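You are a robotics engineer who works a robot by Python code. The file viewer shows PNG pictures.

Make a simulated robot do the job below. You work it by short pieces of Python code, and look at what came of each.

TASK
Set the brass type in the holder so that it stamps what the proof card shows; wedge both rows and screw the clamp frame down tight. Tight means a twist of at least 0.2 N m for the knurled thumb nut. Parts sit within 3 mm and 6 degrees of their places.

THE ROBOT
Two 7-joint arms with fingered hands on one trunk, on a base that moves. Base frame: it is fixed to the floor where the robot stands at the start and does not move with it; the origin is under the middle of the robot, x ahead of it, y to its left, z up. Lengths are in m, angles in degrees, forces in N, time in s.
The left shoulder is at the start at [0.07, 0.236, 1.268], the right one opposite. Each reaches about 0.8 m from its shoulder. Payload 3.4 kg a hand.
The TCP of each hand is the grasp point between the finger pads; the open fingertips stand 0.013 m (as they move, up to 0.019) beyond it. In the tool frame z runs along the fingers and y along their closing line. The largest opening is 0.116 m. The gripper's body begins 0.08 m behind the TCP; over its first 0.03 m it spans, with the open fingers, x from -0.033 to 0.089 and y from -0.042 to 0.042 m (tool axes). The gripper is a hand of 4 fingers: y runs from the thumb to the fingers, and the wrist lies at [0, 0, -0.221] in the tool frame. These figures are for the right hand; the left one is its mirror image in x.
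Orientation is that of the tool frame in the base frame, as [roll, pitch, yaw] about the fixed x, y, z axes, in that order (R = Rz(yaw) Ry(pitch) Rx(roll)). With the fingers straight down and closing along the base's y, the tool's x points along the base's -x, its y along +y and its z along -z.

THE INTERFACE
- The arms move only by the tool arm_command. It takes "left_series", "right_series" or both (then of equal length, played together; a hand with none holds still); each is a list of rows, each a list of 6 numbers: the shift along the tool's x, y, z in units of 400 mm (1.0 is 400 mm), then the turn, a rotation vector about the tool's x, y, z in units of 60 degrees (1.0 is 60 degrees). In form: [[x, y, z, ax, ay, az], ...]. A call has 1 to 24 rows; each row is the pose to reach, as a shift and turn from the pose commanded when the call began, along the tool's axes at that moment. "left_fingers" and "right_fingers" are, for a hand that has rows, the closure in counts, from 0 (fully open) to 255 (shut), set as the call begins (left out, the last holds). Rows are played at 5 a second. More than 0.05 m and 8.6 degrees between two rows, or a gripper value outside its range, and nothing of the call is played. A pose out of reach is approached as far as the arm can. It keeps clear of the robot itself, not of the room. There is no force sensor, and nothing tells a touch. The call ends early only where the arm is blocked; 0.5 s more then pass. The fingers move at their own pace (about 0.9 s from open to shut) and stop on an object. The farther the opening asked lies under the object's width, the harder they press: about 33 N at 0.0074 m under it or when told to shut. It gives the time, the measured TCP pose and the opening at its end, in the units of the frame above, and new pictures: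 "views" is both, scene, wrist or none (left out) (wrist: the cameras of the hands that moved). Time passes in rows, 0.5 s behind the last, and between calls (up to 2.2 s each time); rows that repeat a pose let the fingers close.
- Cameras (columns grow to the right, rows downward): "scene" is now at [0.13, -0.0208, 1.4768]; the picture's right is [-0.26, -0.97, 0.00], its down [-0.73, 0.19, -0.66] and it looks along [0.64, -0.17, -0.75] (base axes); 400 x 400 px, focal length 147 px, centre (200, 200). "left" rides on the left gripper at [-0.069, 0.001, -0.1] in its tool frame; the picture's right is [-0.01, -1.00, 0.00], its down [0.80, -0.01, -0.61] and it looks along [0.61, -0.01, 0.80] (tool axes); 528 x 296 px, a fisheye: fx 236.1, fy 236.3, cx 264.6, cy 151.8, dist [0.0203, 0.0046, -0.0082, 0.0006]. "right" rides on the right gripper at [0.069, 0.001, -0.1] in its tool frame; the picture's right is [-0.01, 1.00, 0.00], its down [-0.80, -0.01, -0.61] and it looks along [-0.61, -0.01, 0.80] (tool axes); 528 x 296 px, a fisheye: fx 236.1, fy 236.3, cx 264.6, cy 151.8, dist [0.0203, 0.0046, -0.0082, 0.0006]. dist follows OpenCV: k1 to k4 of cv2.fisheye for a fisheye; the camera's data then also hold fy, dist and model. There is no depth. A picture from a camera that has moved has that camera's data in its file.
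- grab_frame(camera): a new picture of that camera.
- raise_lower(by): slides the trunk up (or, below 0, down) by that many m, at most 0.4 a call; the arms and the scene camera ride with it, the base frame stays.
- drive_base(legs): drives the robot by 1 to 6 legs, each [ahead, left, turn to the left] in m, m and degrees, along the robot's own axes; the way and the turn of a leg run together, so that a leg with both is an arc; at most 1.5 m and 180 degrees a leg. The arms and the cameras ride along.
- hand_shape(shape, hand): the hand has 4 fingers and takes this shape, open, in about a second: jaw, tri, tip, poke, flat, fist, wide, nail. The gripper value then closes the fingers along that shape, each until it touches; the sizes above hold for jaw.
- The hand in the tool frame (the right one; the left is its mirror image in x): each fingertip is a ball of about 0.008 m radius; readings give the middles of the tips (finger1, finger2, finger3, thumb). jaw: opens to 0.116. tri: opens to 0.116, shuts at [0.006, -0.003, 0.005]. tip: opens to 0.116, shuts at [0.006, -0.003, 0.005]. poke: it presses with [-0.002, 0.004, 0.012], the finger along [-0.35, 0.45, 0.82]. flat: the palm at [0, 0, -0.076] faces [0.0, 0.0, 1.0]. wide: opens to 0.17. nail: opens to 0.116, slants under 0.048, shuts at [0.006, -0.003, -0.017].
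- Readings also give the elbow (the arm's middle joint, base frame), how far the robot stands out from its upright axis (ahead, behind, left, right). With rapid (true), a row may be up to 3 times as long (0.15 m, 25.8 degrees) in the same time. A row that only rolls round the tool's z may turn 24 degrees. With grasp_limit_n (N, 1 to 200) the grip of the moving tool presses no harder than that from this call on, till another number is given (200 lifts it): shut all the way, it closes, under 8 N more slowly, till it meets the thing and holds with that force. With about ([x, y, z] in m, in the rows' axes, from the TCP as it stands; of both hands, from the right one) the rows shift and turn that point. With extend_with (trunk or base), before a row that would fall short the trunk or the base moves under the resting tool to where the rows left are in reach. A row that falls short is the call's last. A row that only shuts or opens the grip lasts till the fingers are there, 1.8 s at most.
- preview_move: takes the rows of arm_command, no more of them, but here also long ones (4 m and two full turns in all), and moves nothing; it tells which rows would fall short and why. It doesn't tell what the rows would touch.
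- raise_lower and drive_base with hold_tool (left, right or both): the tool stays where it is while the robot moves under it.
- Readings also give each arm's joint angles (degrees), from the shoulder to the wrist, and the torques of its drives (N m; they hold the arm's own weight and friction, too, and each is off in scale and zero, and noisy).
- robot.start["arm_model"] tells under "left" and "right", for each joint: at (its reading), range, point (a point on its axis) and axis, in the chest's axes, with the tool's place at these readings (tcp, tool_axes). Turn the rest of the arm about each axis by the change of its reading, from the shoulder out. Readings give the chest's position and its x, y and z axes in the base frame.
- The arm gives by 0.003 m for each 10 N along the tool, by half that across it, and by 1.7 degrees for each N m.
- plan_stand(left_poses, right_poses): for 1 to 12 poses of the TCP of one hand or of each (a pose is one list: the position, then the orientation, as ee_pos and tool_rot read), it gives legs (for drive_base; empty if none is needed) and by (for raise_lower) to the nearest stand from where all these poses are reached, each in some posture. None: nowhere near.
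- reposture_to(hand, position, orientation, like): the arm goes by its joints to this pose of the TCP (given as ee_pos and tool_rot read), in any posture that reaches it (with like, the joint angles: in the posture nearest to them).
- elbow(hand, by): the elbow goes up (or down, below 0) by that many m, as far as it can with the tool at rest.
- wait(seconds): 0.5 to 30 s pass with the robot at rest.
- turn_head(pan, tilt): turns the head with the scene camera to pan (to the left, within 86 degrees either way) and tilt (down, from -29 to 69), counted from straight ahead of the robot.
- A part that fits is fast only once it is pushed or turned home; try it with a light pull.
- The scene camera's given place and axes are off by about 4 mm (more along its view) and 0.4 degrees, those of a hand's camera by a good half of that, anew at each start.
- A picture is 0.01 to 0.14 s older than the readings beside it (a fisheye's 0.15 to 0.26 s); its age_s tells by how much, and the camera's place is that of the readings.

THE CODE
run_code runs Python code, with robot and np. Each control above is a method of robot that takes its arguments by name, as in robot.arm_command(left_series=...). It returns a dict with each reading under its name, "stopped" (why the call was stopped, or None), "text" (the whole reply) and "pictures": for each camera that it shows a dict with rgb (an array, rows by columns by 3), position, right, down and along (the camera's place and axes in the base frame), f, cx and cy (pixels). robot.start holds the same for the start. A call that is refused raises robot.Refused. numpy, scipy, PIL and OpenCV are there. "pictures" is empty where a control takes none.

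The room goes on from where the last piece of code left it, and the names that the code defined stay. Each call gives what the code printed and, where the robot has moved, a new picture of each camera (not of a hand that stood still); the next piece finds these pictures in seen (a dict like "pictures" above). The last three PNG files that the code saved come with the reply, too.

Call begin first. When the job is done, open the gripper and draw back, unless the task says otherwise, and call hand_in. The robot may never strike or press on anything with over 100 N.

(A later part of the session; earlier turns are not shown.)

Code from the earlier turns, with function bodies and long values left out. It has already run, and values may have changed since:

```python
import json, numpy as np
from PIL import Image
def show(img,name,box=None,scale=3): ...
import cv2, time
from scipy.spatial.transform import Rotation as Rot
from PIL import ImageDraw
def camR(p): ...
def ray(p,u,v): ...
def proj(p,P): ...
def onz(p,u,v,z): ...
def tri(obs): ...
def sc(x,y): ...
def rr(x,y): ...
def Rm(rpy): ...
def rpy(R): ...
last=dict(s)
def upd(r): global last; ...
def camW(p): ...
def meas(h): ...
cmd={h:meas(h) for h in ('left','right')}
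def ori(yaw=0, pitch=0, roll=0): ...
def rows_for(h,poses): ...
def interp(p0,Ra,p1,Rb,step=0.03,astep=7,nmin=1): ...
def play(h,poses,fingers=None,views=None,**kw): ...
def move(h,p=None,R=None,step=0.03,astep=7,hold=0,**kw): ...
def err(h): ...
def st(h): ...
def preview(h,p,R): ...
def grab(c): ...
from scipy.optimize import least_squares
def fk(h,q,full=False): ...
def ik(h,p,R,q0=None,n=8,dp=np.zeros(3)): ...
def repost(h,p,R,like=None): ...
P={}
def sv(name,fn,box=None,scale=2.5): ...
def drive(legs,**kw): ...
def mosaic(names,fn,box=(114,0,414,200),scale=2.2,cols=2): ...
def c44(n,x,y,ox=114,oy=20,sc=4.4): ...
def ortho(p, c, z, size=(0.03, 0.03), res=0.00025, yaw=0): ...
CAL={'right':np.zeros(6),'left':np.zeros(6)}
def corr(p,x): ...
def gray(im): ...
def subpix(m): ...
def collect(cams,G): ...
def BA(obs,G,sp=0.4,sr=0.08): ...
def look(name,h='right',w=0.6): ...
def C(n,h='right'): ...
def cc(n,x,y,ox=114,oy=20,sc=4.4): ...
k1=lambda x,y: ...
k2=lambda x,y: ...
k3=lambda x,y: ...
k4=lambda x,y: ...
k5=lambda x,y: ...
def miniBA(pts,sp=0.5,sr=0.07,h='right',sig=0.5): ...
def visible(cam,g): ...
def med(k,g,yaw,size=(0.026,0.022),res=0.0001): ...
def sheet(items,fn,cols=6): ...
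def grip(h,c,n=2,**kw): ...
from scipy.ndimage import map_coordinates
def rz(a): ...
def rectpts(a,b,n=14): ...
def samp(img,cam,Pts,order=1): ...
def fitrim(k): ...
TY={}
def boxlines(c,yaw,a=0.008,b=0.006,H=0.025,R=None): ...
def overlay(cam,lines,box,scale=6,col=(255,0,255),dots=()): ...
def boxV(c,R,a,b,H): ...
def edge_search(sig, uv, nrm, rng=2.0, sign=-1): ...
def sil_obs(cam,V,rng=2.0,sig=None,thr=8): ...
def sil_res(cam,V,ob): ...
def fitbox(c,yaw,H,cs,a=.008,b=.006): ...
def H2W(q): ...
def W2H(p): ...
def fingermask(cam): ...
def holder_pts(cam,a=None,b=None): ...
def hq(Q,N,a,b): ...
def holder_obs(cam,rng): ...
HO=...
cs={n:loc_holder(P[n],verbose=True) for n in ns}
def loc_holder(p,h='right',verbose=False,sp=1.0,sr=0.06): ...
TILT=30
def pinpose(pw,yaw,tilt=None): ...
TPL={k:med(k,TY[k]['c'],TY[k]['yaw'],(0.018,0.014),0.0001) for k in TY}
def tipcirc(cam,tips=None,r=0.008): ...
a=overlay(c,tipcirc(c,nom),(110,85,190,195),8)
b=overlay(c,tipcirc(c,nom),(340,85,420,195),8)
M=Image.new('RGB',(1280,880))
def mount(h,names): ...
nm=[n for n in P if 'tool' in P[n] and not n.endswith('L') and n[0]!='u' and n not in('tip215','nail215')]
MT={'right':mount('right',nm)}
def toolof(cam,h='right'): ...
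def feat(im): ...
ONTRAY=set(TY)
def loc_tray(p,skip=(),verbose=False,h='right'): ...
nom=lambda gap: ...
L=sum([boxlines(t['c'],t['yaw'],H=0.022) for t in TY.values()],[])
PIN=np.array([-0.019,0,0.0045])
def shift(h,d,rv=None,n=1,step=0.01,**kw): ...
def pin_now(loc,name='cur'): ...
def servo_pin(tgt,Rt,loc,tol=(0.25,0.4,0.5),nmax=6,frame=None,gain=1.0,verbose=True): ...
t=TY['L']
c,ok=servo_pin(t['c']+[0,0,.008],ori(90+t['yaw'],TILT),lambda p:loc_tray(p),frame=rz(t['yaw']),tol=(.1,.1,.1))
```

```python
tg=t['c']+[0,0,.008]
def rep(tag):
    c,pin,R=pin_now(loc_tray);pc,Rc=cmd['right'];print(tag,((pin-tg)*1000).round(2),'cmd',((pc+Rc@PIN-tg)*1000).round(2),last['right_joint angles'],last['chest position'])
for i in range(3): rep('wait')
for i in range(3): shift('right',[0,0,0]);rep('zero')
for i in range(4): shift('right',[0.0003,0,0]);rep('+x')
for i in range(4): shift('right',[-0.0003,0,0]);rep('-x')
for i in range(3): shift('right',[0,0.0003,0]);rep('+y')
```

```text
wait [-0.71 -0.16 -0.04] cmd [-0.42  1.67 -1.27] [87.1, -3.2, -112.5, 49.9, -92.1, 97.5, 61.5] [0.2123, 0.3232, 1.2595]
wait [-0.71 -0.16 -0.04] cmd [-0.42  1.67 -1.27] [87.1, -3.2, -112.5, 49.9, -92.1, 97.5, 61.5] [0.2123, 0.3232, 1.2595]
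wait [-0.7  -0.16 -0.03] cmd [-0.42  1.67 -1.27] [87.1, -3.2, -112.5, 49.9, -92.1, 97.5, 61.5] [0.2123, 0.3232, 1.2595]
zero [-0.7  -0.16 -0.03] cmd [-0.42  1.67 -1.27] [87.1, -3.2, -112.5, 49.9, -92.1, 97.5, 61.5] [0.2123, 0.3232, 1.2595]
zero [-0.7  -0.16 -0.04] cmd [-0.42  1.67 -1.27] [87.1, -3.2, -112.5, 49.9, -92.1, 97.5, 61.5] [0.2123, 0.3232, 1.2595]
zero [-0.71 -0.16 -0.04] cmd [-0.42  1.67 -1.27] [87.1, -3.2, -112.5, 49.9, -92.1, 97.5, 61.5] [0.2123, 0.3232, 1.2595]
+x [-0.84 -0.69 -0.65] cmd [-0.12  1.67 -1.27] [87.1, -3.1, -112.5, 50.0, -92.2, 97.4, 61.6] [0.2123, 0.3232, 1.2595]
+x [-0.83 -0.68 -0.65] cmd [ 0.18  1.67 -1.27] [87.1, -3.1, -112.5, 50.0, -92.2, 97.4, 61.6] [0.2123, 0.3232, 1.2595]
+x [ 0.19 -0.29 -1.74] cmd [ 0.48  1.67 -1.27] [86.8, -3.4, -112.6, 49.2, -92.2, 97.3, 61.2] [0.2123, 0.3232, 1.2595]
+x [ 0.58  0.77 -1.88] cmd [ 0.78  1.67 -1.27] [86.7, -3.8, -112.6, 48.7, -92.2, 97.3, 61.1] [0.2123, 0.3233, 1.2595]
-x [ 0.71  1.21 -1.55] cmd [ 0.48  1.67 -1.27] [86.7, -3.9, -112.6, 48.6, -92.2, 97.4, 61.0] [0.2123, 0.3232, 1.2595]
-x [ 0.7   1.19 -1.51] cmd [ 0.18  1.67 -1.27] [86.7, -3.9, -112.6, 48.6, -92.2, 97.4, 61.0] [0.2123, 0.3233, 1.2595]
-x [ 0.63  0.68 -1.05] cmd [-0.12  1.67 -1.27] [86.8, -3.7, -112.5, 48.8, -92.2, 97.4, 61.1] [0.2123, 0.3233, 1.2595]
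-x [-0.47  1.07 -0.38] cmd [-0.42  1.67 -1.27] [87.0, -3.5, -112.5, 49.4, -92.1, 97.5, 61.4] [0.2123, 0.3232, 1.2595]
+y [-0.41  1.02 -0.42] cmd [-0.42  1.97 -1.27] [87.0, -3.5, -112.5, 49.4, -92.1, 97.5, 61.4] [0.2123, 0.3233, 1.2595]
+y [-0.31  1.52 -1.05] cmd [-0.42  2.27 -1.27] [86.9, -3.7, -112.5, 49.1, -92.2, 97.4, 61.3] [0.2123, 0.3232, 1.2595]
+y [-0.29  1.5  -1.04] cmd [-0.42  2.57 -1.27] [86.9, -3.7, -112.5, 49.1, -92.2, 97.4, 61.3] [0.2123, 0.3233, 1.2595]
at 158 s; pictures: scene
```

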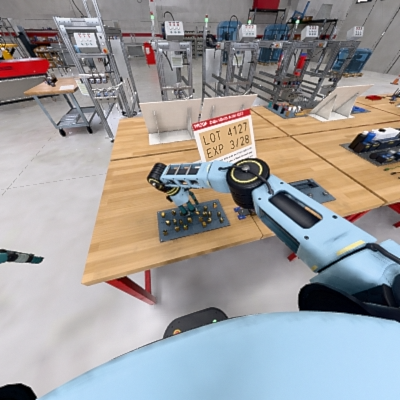

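```python
def typeview(c,k,pose,fn=None,H=0.022,extra=[],box=(204,110,324,210),scale=8):
    im=overlay(c,boxlines(pose[0],0,H=H,R=pose[1])+extra,box,scale)
    if fn: im.save(fn)
    return im
def fit_face(c,k,c0,R0_,free=(0,1,2,5),prior=None):
    """direct alignment of the glyph template; returns centre, rotation, ncc"""
    T=cv2.GaussianBlur(feat(TPL[k]),(0,0),1.0)[15:-15:3,15:-15:3]
    a=-(np.arange(180)-89.5)[15:-15:3]*1e-4;b=-(np.arange(140)-69.5)[15:-15:3]*1e-4
    A,B=np.meshgrid(a,b,indexing='ij');Q=np.c_[A.ravel(),B.ravel(),np.zeros(A.size)]
    from scipy.ndimage import spline_filter
    I=spline_filter(feat(c['rgb']),3);Tn=(T.ravel()-T.mean())/T.std()
    def un(y):
        x=np.zeros(6);x[list(free)]=y;return c0+R0_@x[:3]/1000,R0_@Rot.from_rotvec(x[3:],degrees=True).as_matrix()
    def f(y):
        cc_,R=un(y);uv=proj(c,cc_+Q@R.T);v=map_coordinates(I,[uv[:,1],uv[:,0]],order=3,prefilter=False,mode='nearest')
        return (v-v.mean())/v.std()-Tn
    yaw0=np.degrees(np.arctan2(R0_[1,0],R0_[0,0]))
    T2=feat(cv2.resize(TPL[k][10:-10,10:-10],None,fx=.5,fy=.5,interpolation=cv2.INTER_AREA))
    di,dj,mx=subpix(cv2.matchTemplate(feat(ortho(c,c0,c0[2],(0.026,0.022),0.0002,yaw0)),T2,cv2.TM_CCOEFF_NORMED))
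    y0=np.zeros(6);y0[0]=-di*.2;y0[1]=-dj*.2
    o=least_squares(f,y0[list(free)],diff_step=None,x_scale=1.0,jac='3-point')
    return (*un(o.x),1-np.mean(o.fun**2)/2)
c,ok=servo_pin(t['c']+[0,0,.001],ori(90+t['yaw'],TILT),loc_tray,frame=rz(t['yaw']),tol=(.6,.8,1.0))
c,ok=servo_pin(t['c']+[0,0,-.004],ori(90+t['yaw'],TILT),loc_tray,frame=rz(t['yaw']),tol=(.35,.6,.5),gain=0.8)
f0=fit_face(c,'L',t['c'],rz(t['yaw']));print((f0[0]-t['c'])*1000,rpy(f0[1]),f0[2])
a=typeview(c,'L',f0,scale=5.5)
r=grip('right',235,n=4,grasp_limit_n=12);print(r['right_finger_gap'],r['right_fingertips'])
c,pin,R=pin_now(lambda p:loc_tray(p,skip='L'))
f1=fit_face(c,'L',t['c'],rz(t['yaw']));print((f1[0]-t['c'])*1000,rpy(f1[1]),f1[2],(pin-f1[0])*1000)
b=typeview(c,'L',f1,scale=5.5)
def side(ims,fn,cols=2):
    w,hh=ims[0].size;rws=(len(ims)+cols-1)//cols;M=Image.new('RGB',(w*cols,hh*rws))
    for i,im in enumerate(ims): M.paste(im,((i%cols)*w,(i//cols)*hh))
    M.save(fn)
side([a,b],'a.png')
```

```text
e [ 0.53 -1.46 -5.97] rv [ 0.26  0.02 -0.12]
  e [-0.23  0.21 -0.25] rv [ 0.19 -0.17 -0.12]
  e [-0.31  0.24 -5.31] rv [ 0.2  -0.17 -0.11]
  e [ 0.69 -0.42 -1.46] rv [ 0.16 -0.02 -0.13]
  e [-0.39 -0.3   0.53] rv [ 0.06  0.04 -0.09]
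  e [-0.43 -0.21  0.6 ] rv [ 0.06  0.04 -0.09]
  e [0.65 0.18 0.19] rv [ 0.1  -0.09 -0.09]
  e [-0.34 -0.15 -0.11] rv [ 0.09 -0.02 -0.09]
[ 0.0953  0.7762 -4.4404] [ 0.      0.     -8.4408] 0.973289005262674
0.0124 [[0.0188, 0.004, -0.0007], [-0.0189, 0.0131, 0.0042], [-0.019, -0.013, 0.0034], [0.019, -0.0075, 0.0006]]
[ 0.5422  1.1919 -3.5057] [ 0.      0.     -8.3952] 0.9537159498243215 [-0.098  -1.14   -0.5018]
at 168 s; pictures: scene, right, a.png
```

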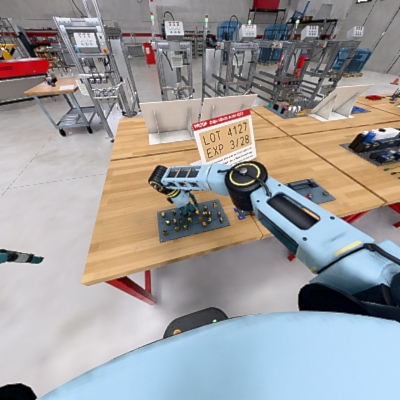

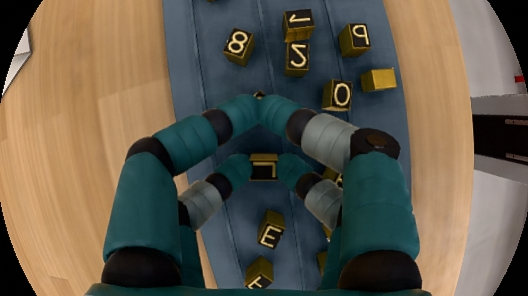

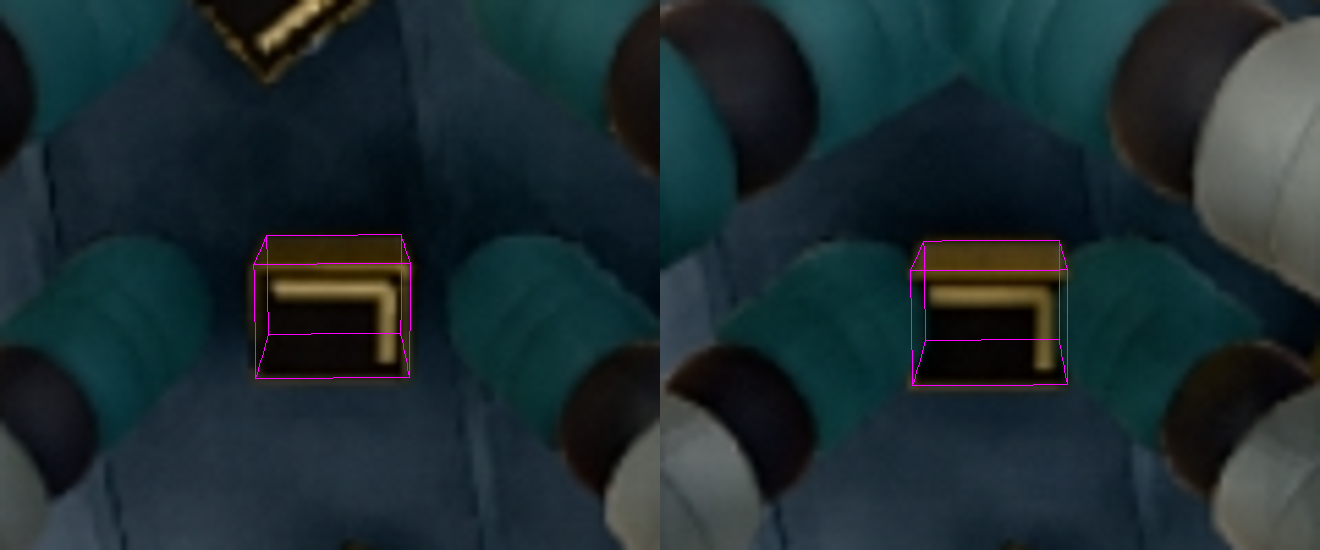

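```python
def fitH(c,k,c0,R0_): return fit_face(c,k,c0,R0_,free=(0,1,5))
f1=fitH(c,'L',t['c'],rz(t['yaw']));print((f1[0]-t['c'])*1000,rpy(f1[1]),f1[2])
def tocam(c,pose): return (pose[0]-c['position'])@camR(c),camR(c).T@pose[1]
def fromcam(c,rel): return c['position']+camR(c)@rel[0],camR(c)@rel[1]
REL=tocam(c,f1);a=typeview(c,'L',f1,box=(234,140,294,195),scale=11)
ONTRAY.discard('L')
shift('right',[0,0,0.016],step=0.008);shift('right',[0,0,0.04],step=0.02)
c,pin,R=pin_now(loc_tray);pr=fromcam(c,REL);f2=fitH(c,'L',*pr);print((f2[0]-pr[0])*1000,rpy(f2[1]),f2[2],last['right_finger_gap'])
f3=fit_face(c,'L',*pr);print((f3[0]-pr[0])*1000)
b=typeview(c,'L',f2,box=(234,140,294,195),scale=11);side([a,b],'a.png')
```

```text
[0.4947 0.5333 0.    ] [ 0.      0.     -8.4547] 0.9468295103836791
[-0.0691 -0.0224  0.0001] [-0.1008  0.0083 -8.4541] 0.8998584961649596 0.0125
[-0.0095  0.8816 -4.921 ]
at 171 s; pictures: scene, right, a.png
```

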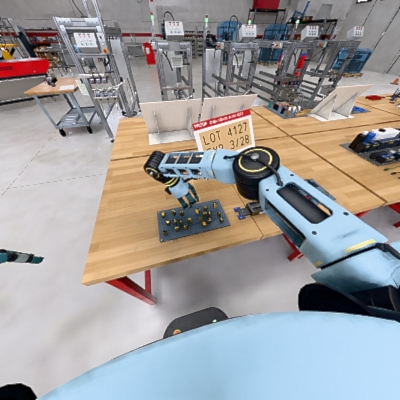

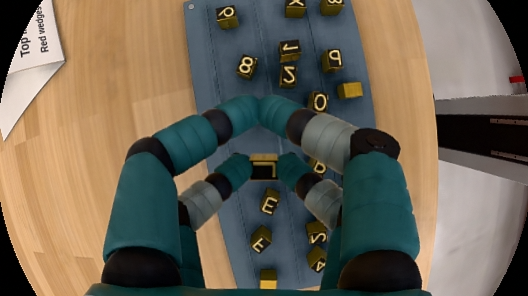

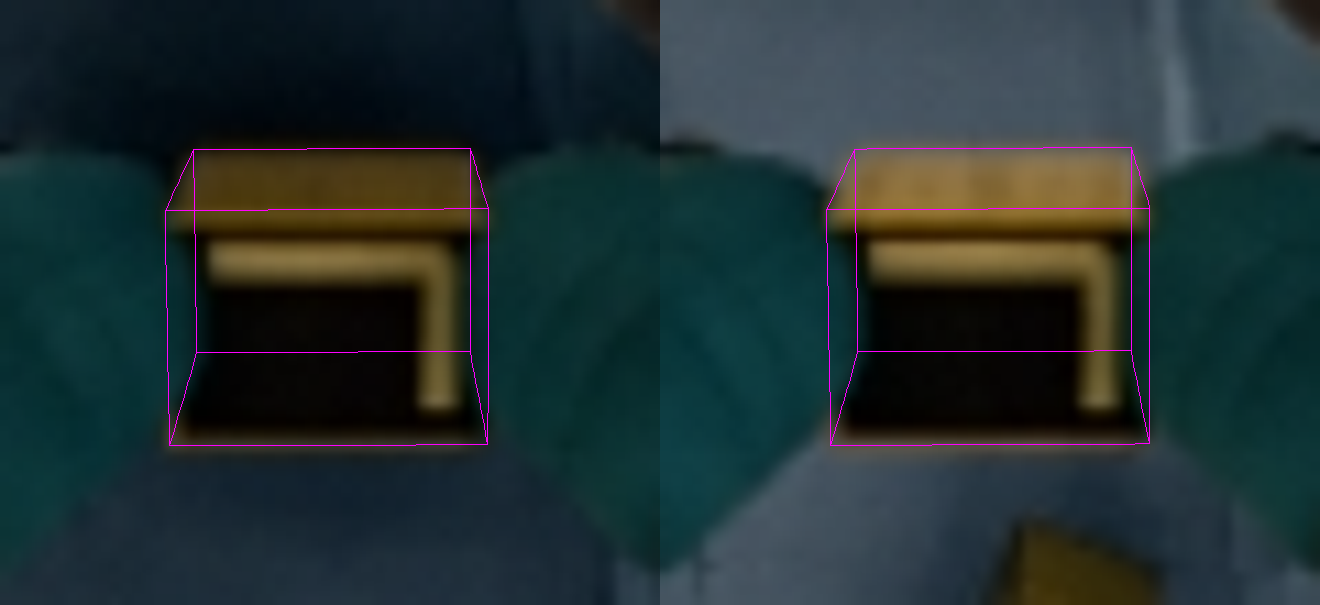

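```python
XR=0.0154;FLOOR=-0.010
def holder_lines():
    L=[]
    for s_ in (1,-1):
        for xx in (0.0071,0.0237,0.029): L.append((H2W([s_*xx,-0.054,0]),H2W([s_*xx,0.054,0])))
        L.append((H2W([-0.0237,s_*0.054,0]),H2W([0.0237,s_*0.054,0])))
    return L
def goto_obj(rel,tgt,Rt,**kw):
    """move so that the held object (rel to camera) is at tgt,Rt, open loop"""
    mt,mR=MT['right'];po=mt+mR@rel[0];Ro=mR@rel[1]
    R=Rt@Ro.T;return move('right',tgt-R@po,R,**kw)
REL=tocam(c,f2)
goto_obj(REL,H2W([XR,-0.042,0.06]),rz(HO['yaw']))
goto_obj(REL,H2W([XR,-0.042,0.030]),rz(HO['yaw']),step=0.01)
def held(k,H=0.022,verbose=True,refit=True):
    global REL
    p=look('cur');c=loc_holder(p,verbose=False);c['tool']=toolof(c);pr=fromcam(c,REL)
    f=fitH(c,k,*pr) if refit else (*pr,1)
    d=(f[0]-pr[0])*1000
    top=W2H(f[0]);Rr_=rz(HO['yaw']).T@f[1];bot=top-Rr_[:,2]*H
    if verbose: print('  top',(top*1000).round(2),'bot',(bot*1000).round(2),'rpy',rpy(Rr_).round(2),'slip',d[:2].round(2),'ncc',round(f[2],2))
    return c,f,top,bot,Rr_
c,f,top,bot,Rr_=held('L');loc_holder(P['cur'],verbose=True)
typeview(c,'L',f,'a.png',extra=holder_lines(),box=(194,110,334,296),scale=7)
ims=[]
for n in ['k1','k3','k4']:
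    o_=ortho(cs[n],H2W([XR,0,0]),HO['c'][2],(0.008,0.132),0.0001,HO['yaw']).mean(0);ims.append(np.repeat(o_[None].astype(np.uint8),100,0))
M=Image.fromarray(np.vstack(ims));D=ImageDraw.Draw(M)
for m in range(-65,66):
    X=659.5+m*10
    for j in range(4): D.line([(X,j*100-(10 if m%5==0 else 4)),(X,j*100+(10 if m%5==0 else 4))],fill=(0,255,0))
    if m%5==0: D.text((X+2,10),str(-m),fill=(255,255,0))
M.save('b.png')
```

```text
top [ 15.41 -43.78  30.05] bot [ 15.52 -43.77   8.05] rpy [ 0.02 -0.27  0.55] slip [ 0.05 -0.12] ncc 0.91
loc n 130 0 med 0.1 dx [ 0.3   0.06 -0.46  0.    0.01 -0.01]
at 176 s; pictures: scene, right, a.png, b.png
```

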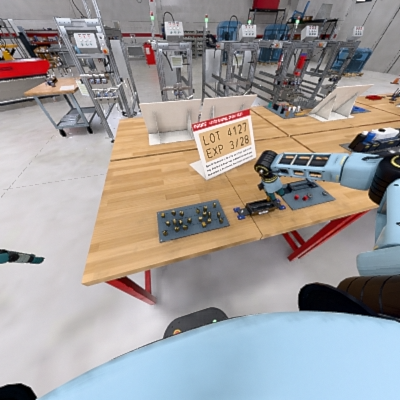

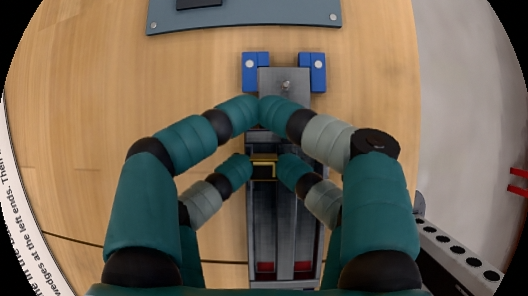

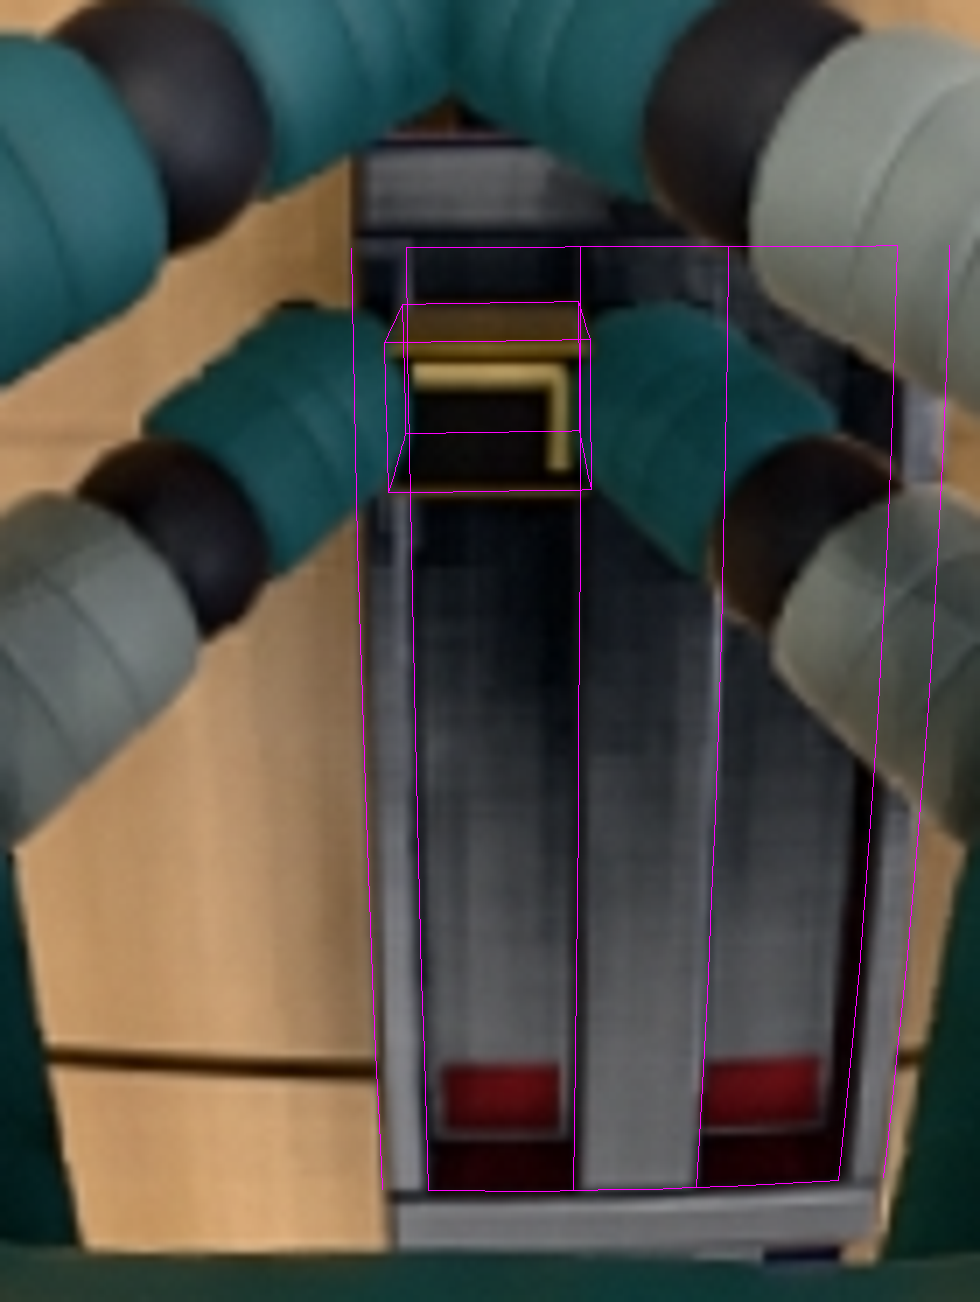

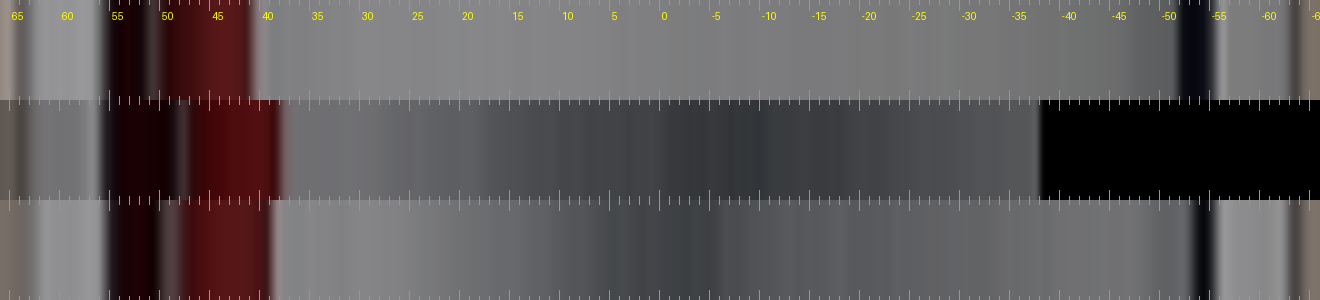

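```python
def blob(cam,g,kind):
    uv=proj(cam,g)
    if not(10<uv[0]<518 and 8<uv[1]<275): return None
    if kind=='screw':
        im=ortho(cam,g,g[2],(0.011,0.011),0.0002,HO['yaw']).astype(float);sig=im[...,0];m=sig>(sig.max()+np.percentile(sig,20))/2
        lo,hi=350,800
    else:
        im=ortho(cam,g,g[2],(0.018,0.0135),0.0002,HO['yaw']).astype(float);sig=im[...,0]-im[...,1];m=sig>np.percentile(sig,90)*0.55;lo,hi=2600,3600
    n,lab,stt,cen=cv2.connectedComponentsWithStats(m.astype(np.uint8))
    l=lab[lab.shape[0]//2,lab.shape[1]//2]
    if l==0 or not lo<stt[l,4]<hi: return None
    if fingermask(cam)[int(uv[1])-4:int(uv[1])+5,int(uv[0])-4:int(uv[0])+5].any(): return None
    dj,di=cen[l]-[(m.shape[1]-1)/2,(m.shape[0]-1)/2]
    return proj(cam,g+rz(HO['yaw'])@np.array([-di*.0002,-dj*.0002,0])),stt[l,4]
LM={'sBL':[0.0265,0.114,-0.0235],'sFL':[-0.0265,0.114,-0.0235],'sBR':[0.0265,-0.114,-0.0235],'sFR':[-0.0265,-0.114,-0.0235],'rB':[XR,0.048,-0.010],'rF':[-XR,0.048,-0.010]}
for n in ['h1','h2','h3','k5']: cs[n]=loc_holder(P[n],verbose=True,sp=2)
for n in ['k0','k1','k2','k3','k4']: cs[n]=loc_holder(P[n],verbose=True)
for it in range(2):
  for k in LM:
    ob=[]
    for n,c_ in cs.items():
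        b=blob(c_,H2W(LM[k]),'screw' if k[0]=='s' else 'red')
        if b is not None: ob.append((c_,*b[0],n,b[1]))
    if len(ob)>=2:
        X,rs=tri([o[:3] for o in ob]);LM[k]=W2H(X)
        if it: print(k,(LM[k]*1000).round(2),[(o[3],int(o[4]),r.tolist()) for o,r in zip(ob,rs)])
```

```text
loc n 233 44 med 0.12 dx [ 0.38 -0.77  1.07  0.    0.    0.01]
loc n 257 48 med 0.18 dx [-0.8  -0.43 -1.16 -0.   -0.    0.03]
loc n 144 24 med 0.19 dx [-0.46 -0.45 -0.96  0.   -0.01  0.05]
loc n 144 24 med 0.1 dx [ 1.36  0.11 -0.06 -0.01 -0.    0.03]
loc n 254 48 med 0.2 dx [-0.11  0.78  0.77 -0.01 -0.01 -0.06]
loc n 267 48 med 0.11 dx [ 0.46  0.57  0.07 -0.01 -0.   -0.01]
loc n 169 45 med 0.18 dx [-0.84 -0.34 -0.31  0.   -0.02  0.04]
loc n 177 18 med 0.18 dx [-0.72 -0.61 -0.22  0.01 -0.   -0.01]
loc n 285 47 med 0.19 dx [-0.09  1.51 -0.41 -0.01 -0.01  0.02]
sBL [ 26.6  114.87 -24.15] [('k0', 693, [-0.1, -0.1]), ('k2', 688, [0.2, -0.2]), ('k3', 667, [0.2, -0.1]), ('k4', 729, [0.3, 0.1]), ('h1', 674, [-0.4, -0.1]), ('h3', 700, [0.3, 0.1]), ('k5', 703, [-0.3, 0.1])]
sFL [-26.71 114.44 -23.62] [('k2', 718, [0.1, -0.2]), ('k3', 707, [0.1, 0.2]), ('k4', 744, [0.0, -0.0])]
sBR [  26.71 -114.7   -23.57] [('k0', 752, [0.2, -0.4]), ('k2', 737, [-0.4, -0.1]), ('h1', 650, [0.3, 0.1]), ('h3', 699, [-0.1, 0.2]), ('k5', 726, [0.3, -0.0])]
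rB [ 14.85  48.01 -10.41] [('k0', 2828, [0.1, -0.2]), ('k2', 2657, [0.1, -0.3]), ('k3', 2940, [0.4, 0.1]), ('k4', 2839, [0.2, 0.0]), ('h1', 2906, [-0.1, -0.1]), ('h2', 2696, [-0.2, -0.1]), ('h3', 2778, [0.2, 0.1])]
rF [-16.11  47.75  -9.88] [('k0', 2779, [0.2, -0.4]), ('k3', 2801, [0.4, 0.4]), ('k4', 2818, [0.6, -0.0]), ('h1', 2647, [-0.1, -0.2]), ('h2', 2629, [0.2, -0.7]), ('k5', 2643, [0.3, -0.3])]
at 176 s; pictures: none, as the robot has not moved
```

```python
LM={'sBL':[0.0267,0.1147,-0.0238],'sFL':[-0.0267,0.1147,-0.0238],'sBR':[0.0267,-0.1147,-0.0238],'sFR':[-0.0267,-0.1147,-0.0238],'rB':[XR,0.0479,-0.010],'rF':[-XR,0.0479,-0.010]}
def loc_holder(p,h='right',verbose=False,sp=1.0,sr=0.06):
    x=np.zeros(6)
    for rng in (4,2,1.2):
        c0=corr(p,CAL[h]+x);Q,N,q,n=holder_obs(c0,rng);Wp=H2W(hq(Q,N,HO['a'],HO['b']))
        lm=[]
        for k,g in LM.items():
            b=blob(c0,H2W(g),'screw' if k[0]=='s' else 'red')
            if b is not None: lm.append((k,np.array(g),W2H(onz(c0,*b[0],H2W(g)[2])),b[0]))
        def f(x):
            cm=corr(p,CAL[h]+x);r=np.sum((proj(cm,Wp)-q)*n,1);rl=[]
            for k,g,_,uv in lm:
                e=(W2H(onz(cm,*uv,H2W(g)[2]))-g)*1000
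                rl+= [e[0]/.3,e[1]/.25] if k[0]=='s' else [e[1]/.4]
            return np.r_[np.sign(r)*np.sqrt(2*(np.sqrt(1+(r/.3)**2)-1))*.3/0.8,rl,x[:3]/sp,x[3:]/sr]
        o=least_squares(f,x);x=o.x
    cm=corr(p,CAL[h]+x)
    if verbose: print('loc n',len(Q),(N[:,1]!=0).sum(),'dx',x.round(2),[(k,((W2H(onz(cm,*uv,H2W(g)[2]))-g)*1000)[:2].round(2).tolist()) for k,g,_,uv in lm])
    cm['nloc']=(len(Q),len(lm));return cm
loc_holder(P['cur'],verbose=True)
def rot_about(h,pt,rv,d=(0,0,0),**kw):
    p,R=cmd[h];Q=Rot.from_rotvec(rv,degrees=True).as_matrix()
    return move(h,pt+Q@(p-pt)+np.asarray(d),Q@R,**kw)
def servo_bot(k,tgt,H=0.022,tol=(0.25,0.8,0.6),nmax=8,gain=(0.8,0.8,0.8),rtol=0.7,refit=True):
    for i in range(nmax):
        c,f,top,bot,Rr_=held(k,H,refit=refit);e=np.asarray(tgt)-bot;rv=Rot.from_matrix(Rr_.T).as_rotvec(degrees=True)
        if np.all(np.abs(e)*1000<tol) and np.abs(rv).max()<rtol: return c,f,top,bot,True
        if i==nmax-1: break
        g=np.where(np.abs(e)>0.002,1,gain)
        rot_about('right',H2W(bot),rz(HO['yaw'])@rv if np.abs(rv).max()>0.4 else np.zeros(3),rz(HO['yaw'])@(e*g),step=0.005)
    return c,f,top,bot,False
servo_bot('L',[XR,-0.043,0.004],tol=(.5,1,1))
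c,f,top,bot,ok=servo_bot('L',[XR,-0.043,0.0015]);loc_holder(P['cur'],verbose=True)
typeview(c,'L',f,'a.png',extra=holder_lines(),box=(214,120,324,230),scale=10)
```

```text
loc n 133 0 dx [ 0.33  0.42 -0.7  -0.    0.   -0.  ] [('sBR', [0.08, 0.1]), ('sFR', [0.02, 0.01]), ('rB', [-0.15, -0.25]), ('rF', [-0.13, -0.08])]
  top [ 15.38 -43.44  30.49] bot [ 15.48 -43.43   8.49] rpy [ 0.03 -0.27  0.72] slip [ 0.04 -0.15] ncc 0.92
  top [ 14.44 -42.8   25.82] bot [ 14.33 -42.76   3.82] rpy [ 0.11  0.28 -0.04] slip [ 0.02 -0.11] ncc 0.93
  top [ 16.49 -42.86  25.66] bot [ 16.37 -42.82   3.66] rpy [0.12 0.32 0.23] slip [ 0.03 -0.12] ncc 0.92
  top [ 16.46 -42.67  25.92] bot [ 16.34 -42.63   3.92] rpy [ 0.12  0.31 -0.18] slip [ 0.01 -0.1 ] ncc 0.92
  top [ 15.47 -43.    26.4 ] bot [ 15.36 -42.94   4.4 ] rpy [ 0.16  0.26 -0.07] slip [ 0.02 -0.09] ncc 0.92
  top [ 15.41 -43.03  26.45] bot [ 15.31 -42.97   4.45] rpy [ 0.17  0.27 -0.18] slip [ 0.02 -0.12] ncc 0.92
  top [ 16.35 -43.04  22.8 ] bot [ 16.23 -42.98   0.8 ] rpy [ 0.13  0.33 -0.07] slip [ 0.01 -0.27] ncc 0.93
  top [ 15.02 -44.17  23.44] bot [ 14.91 -44.13   1.44] rpy [0.11 0.29 0.23] slip [-0.04 -0.1 ] ncc 0.92
  top [ 15.62 -42.52  23.5 ] bot [ 15.52 -42.51   1.5 ] rpy [0.03 0.27 0.24] slip [-0.04 -0.12] ncc 0.92
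loc n 98 0 dx [-0.4   0.74 -0.11 -0.01 -0.    0.01] [('sBR', [0.21, -0.01]), ('sFR', [0.03, -0.08]), ('rB', [-0.29, -0.01]), ('rF', [-0.08, 0.11])]
at 185 s; pictures: scene, right, a.png
```

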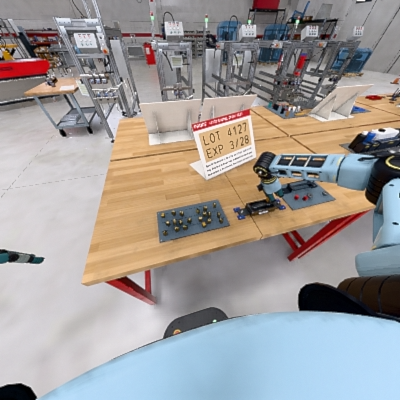

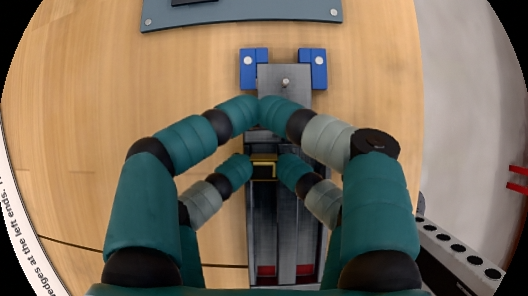

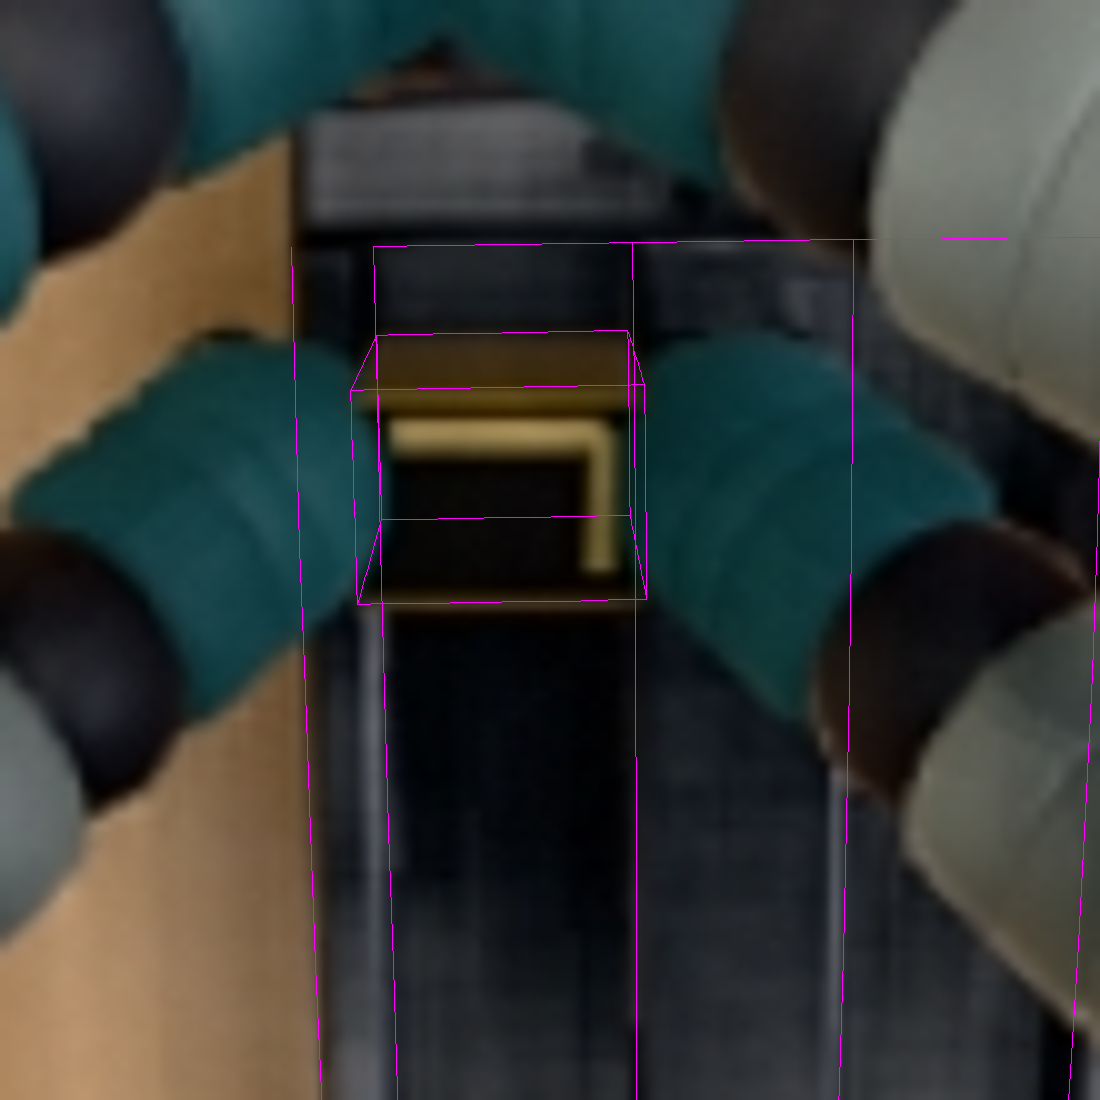

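```python
for dz in (-0.002,-0.002):
    shift('right',[0,0,dz]);c,f,top,bot,Rr_=held('L');print(last['right_finger_gap'],last['right_joint torques'],(W2H(cmd['right'][0]+cmd['right'][1]@PIN)-W2H(c['tool'][0]+c['tool'][1]@PIN))*1000)
typeview(c,'L',f,'a.png',extra=holder_lines(),box=(214,120,324,230),scale=10)
```

```text
top [ 15.79 -42.08  21.17] bot [ 15.68 -42.02  -0.83] rpy [ 0.16  0.29 -0.1 ] slip [-0.04 -0.12] ncc 0.92
0.0124 [10.77, -1.55, 5.4, -1.51, -0.48, 0.25, -0.02] [-1.2592  0.5263  0.4867]
  top [ 15.69 -42.73  19.48] bot [ 15.56 -42.67  -2.52] rpy [0.15 0.35 0.2 ] slip [-0.06 -0.12] ncc 0.91
0.0124 [10.72, -1.41, 5.38, -1.58, -0.45, 0.28, -0.02] [-1.1674  1.1704  0.1767]
at 188 s; pictures: scene, right, a.png
```

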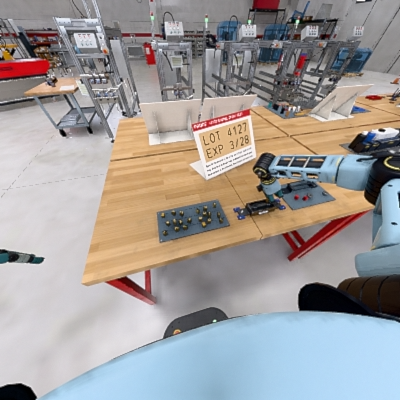

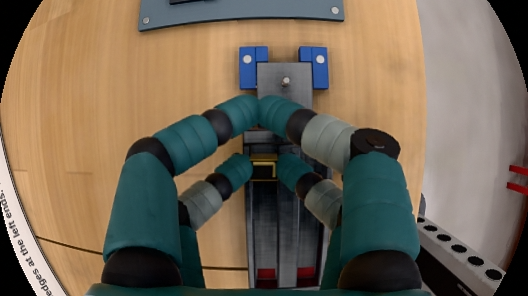

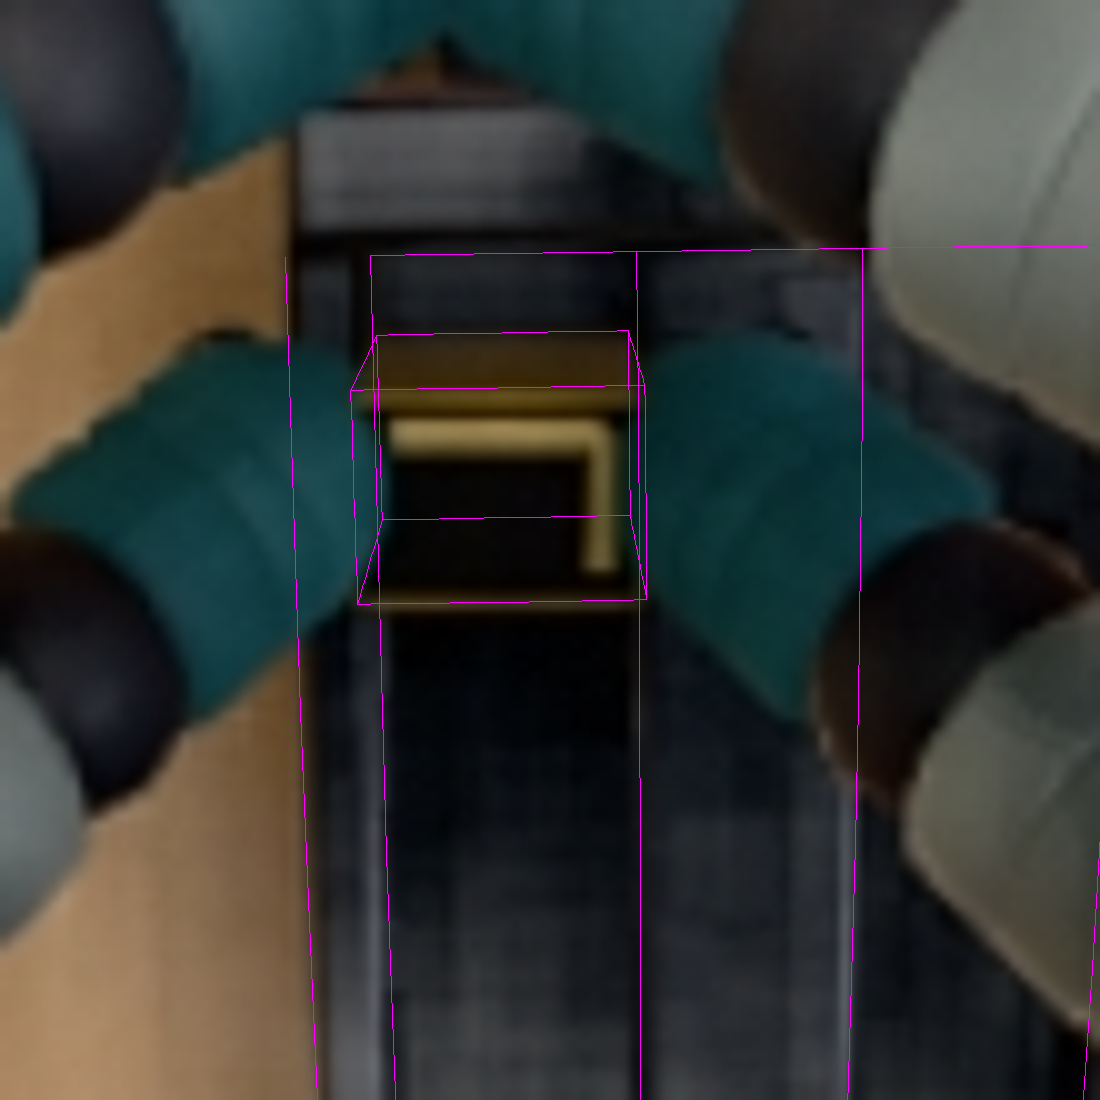

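```python
shift('right',[0,0,-0.005],step=0.003);c,f,top,bot,Rr_=held('L')
c,f,top,bot,ok=servo_bot('L',[XR,-0.0470,-0.0088],tol=(.5,.6,.6),nmax=4)
c,f,top,bot,ok=servo_bot('L',[XR,-0.0484,-0.0088],tol=(.5,.4,.7),nmax=4)
a=typeview(c,'L',f,extra=holder_lines(),box=(214,120,324,230),scale=6)
r=grip('right',210,n=3);print(r['right_finger_gap'],r['right_fingertips'])
p=look('cur');c=loc_holder(p);f=fitH(c,'L',H2W([XR,-0.048,0.012]),rz(HO['yaw']));print(W2H(f[0])*1000,rpy(f[1]),f[2])
b=typeview(c,'L',f,extra=holder_lines(),box=(214,120,324,230),scale=6);side([a,b],'a.png')
```

```text
top [ 15.71 -42.38  15.57] bot [ 15.58 -42.33  -6.43] rpy [0.14 0.36 0.19] slip [-0.08 -0.05] ncc 0.93
  top [ 15.76 -42.38  15.65] bot [ 15.62 -42.32  -6.35] rpy [ 0.15  0.36 -0.02] slip [-0.05 -0.04] ncc 0.94
  top [ 15.5  -43.34  14.9 ] bot [ 15.35 -43.23  -7.1 ] rpy [ 0.29  0.38 -0.81] slip [0.44 0.03] ncc 0.94
  top [ 15.78 -47.14  15.25] bot [ 15.72 -47.15  -6.75] rpy [-0.02  0.16 -1.05] slip [ 0.94 -0.13] ncc 0.92
  top [ 15.63 -47.02  14.29] bot [ 15.75 -46.97  -7.71] rpy [ 0.15 -0.3  -1.43] slip [1.04 0.15] ncc 0.95
  top [ 15.61 -46.88  14.82] bot [ 15.72 -46.83  -7.18] rpy [ 0.15 -0.3  -1.2 ] slip [1.04 0.17] ncc 0.95
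  top [ 15.98 -46.86  14.36] bot [ 15.89 -46.85  -7.64] rpy [0.04 0.22 0.24] slip [1.05 0.32] ncc 0.94
  top [ 16.35 -48.15  13.54] bot [ 16.31 -48.11  -8.46] rpy [ 0.1   0.09 -1.98] slip [1.63 0.37] ncc 0.92
  top [ 16.35 -47.76  13.72] bot [ 16.43 -47.82  -8.28] rpy [-0.15 -0.23 -0.69] slip [2.06 0.57] ncc 0.91
0.0197 [[0.0186, 0.0176, 0.0054], [-0.0185, 0.0138, 0.0038], [-0.0188, -0.0193, 0.0057], [0.0192, -0.0177, 0.0042]]
[ 17.0116 -47.8828  12.    ] [0.     0.     2.1694] 0.9600345839398201
at 200 s; pictures: scene, right, a.png
```

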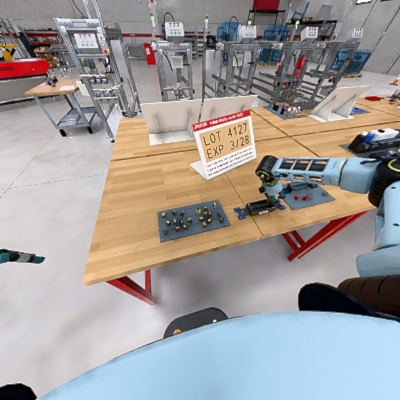

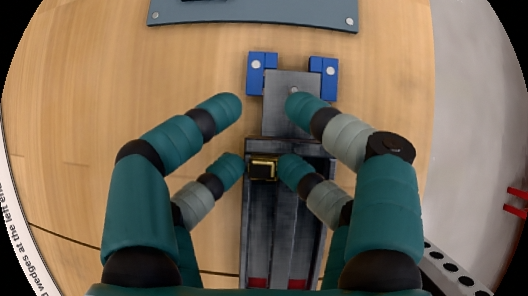

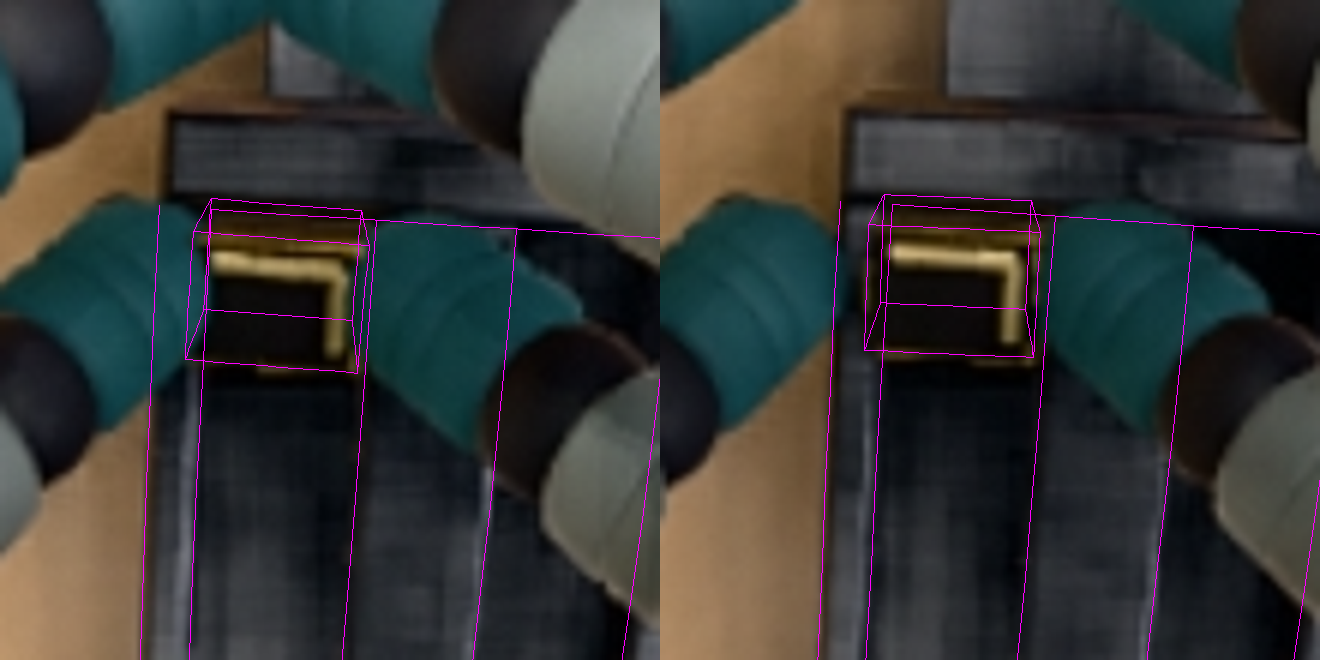

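```python
c['tool']=toolof(c);print('pin',W2H(c['tool'][0]+c['tool'][1]@PIN)*1000,'cmd',W2H(cmd['right'][0]+cmd['right'][1]@PIN)*1000,rpy(c['tool'][1]),last['right_joint torques'])
for i in range(3):
    shift('right',[-0.0005 if i==0 else 0,0,0.002]);c,pin,R=pin_now(loc_holder)
    f=fitH(c,'L',H2W([XR,-0.048,0.012]),rz(HO['yaw']));print('pin',W2H(pin)*1000,'cmd',W2H(cmd['right'][0]+cmd['right'][1]@PIN)*1000,'L',W2H(f[0])*1000,rpy(f[1])[2]-HO['yaw'],last['right_fingertips'][1:3],last['right_joint torques'])
shift('right',[0,0,0.02]);c,pin,R=pin_now(loc_holder);look('L_a',w=0)
f=fitH(c,'L',H2W([XR,-0.048,0.012]),rz(HO['yaw']));print(W2H(f[0])*1000,rpy(f[1])[2]-HO['yaw'])
a=typeview(c,'L',f,extra=holder_lines(),box=(214,120,324,230),scale=6)
move('right',H2W([0,-0.02,0.05]),ori(150,0),fingers=100);c2=loc_holder(look('L_b'),verbose=True)
f=fitH(c2,'L',H2W([XR,-0.048,0.012]),rz(HO['yaw']));print(W2H(f[0])*1000,rpy(f[1])[2]-HO['yaw'])
u,v=proj(c2,f[0]).astype(int)
b=typeview(c2,'L',f,extra=holder_lines(),box=(u-55,v-55,u+55,v+55),scale=6);side([a,b],'a.png')
```

```text
pin [ 16.3891 -48.4359  11.3914] cmd [ 13.102  -52.9761   2.3189] [-179.9648  -30.3202  -85.0175] [0.76, 0.94, -0.96, -0.5, 1.07, 0.4, -0.07]
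pin [ 14.7751 -48.1184  10.7166] cmd [ 12.602  -52.9702   4.3189] L [ 15.6172 -47.724   12.    ] 2.5437956096121592 [[-0.0193, 0.0269, 0.0064], [-0.0188, -0.0193, 0.0057]] [2.61, 1.5, 0.02, -2.08, 0.15, 0.44, 0.01]
pin [ 11.7466 -49.2127  10.7321] cmd [ 12.602  -52.9702   6.3189] L [ 15.0132 -48.0619  12.    ] 0.4077707701518013 [[-0.0187, 0.0214, 0.0046], [-0.0188, -0.0193, 0.0057]] [8.12, 0.2, 3.32, -2.71, -1.2, -0.34, 0.07]
pin [ 11.939  -51.0318  10.9148] cmd [ 12.602  -52.9702   8.3189] L [ 14.9333 -47.8964  12.    ] -0.4067658634245134 [[-0.0189, 0.0176, 0.0047], [-0.0188, -0.0193, 0.0057]] [9.8, -0.1, 4.68, -3.26, -1.59, 0.02, -0.02]
[ 15.2556 -48.3299  12.    ] 0.14709910307417995
loc n 104 0 dx [-0.45 -0.57 -0.02  0.01 -0.01  0.  ] [('sFR', [-0.09, -0.01])]
[ 15.2202 -48.2552  12.    ] -0.28752682086807796
at 208 s; pictures: scene, right, a.png
```

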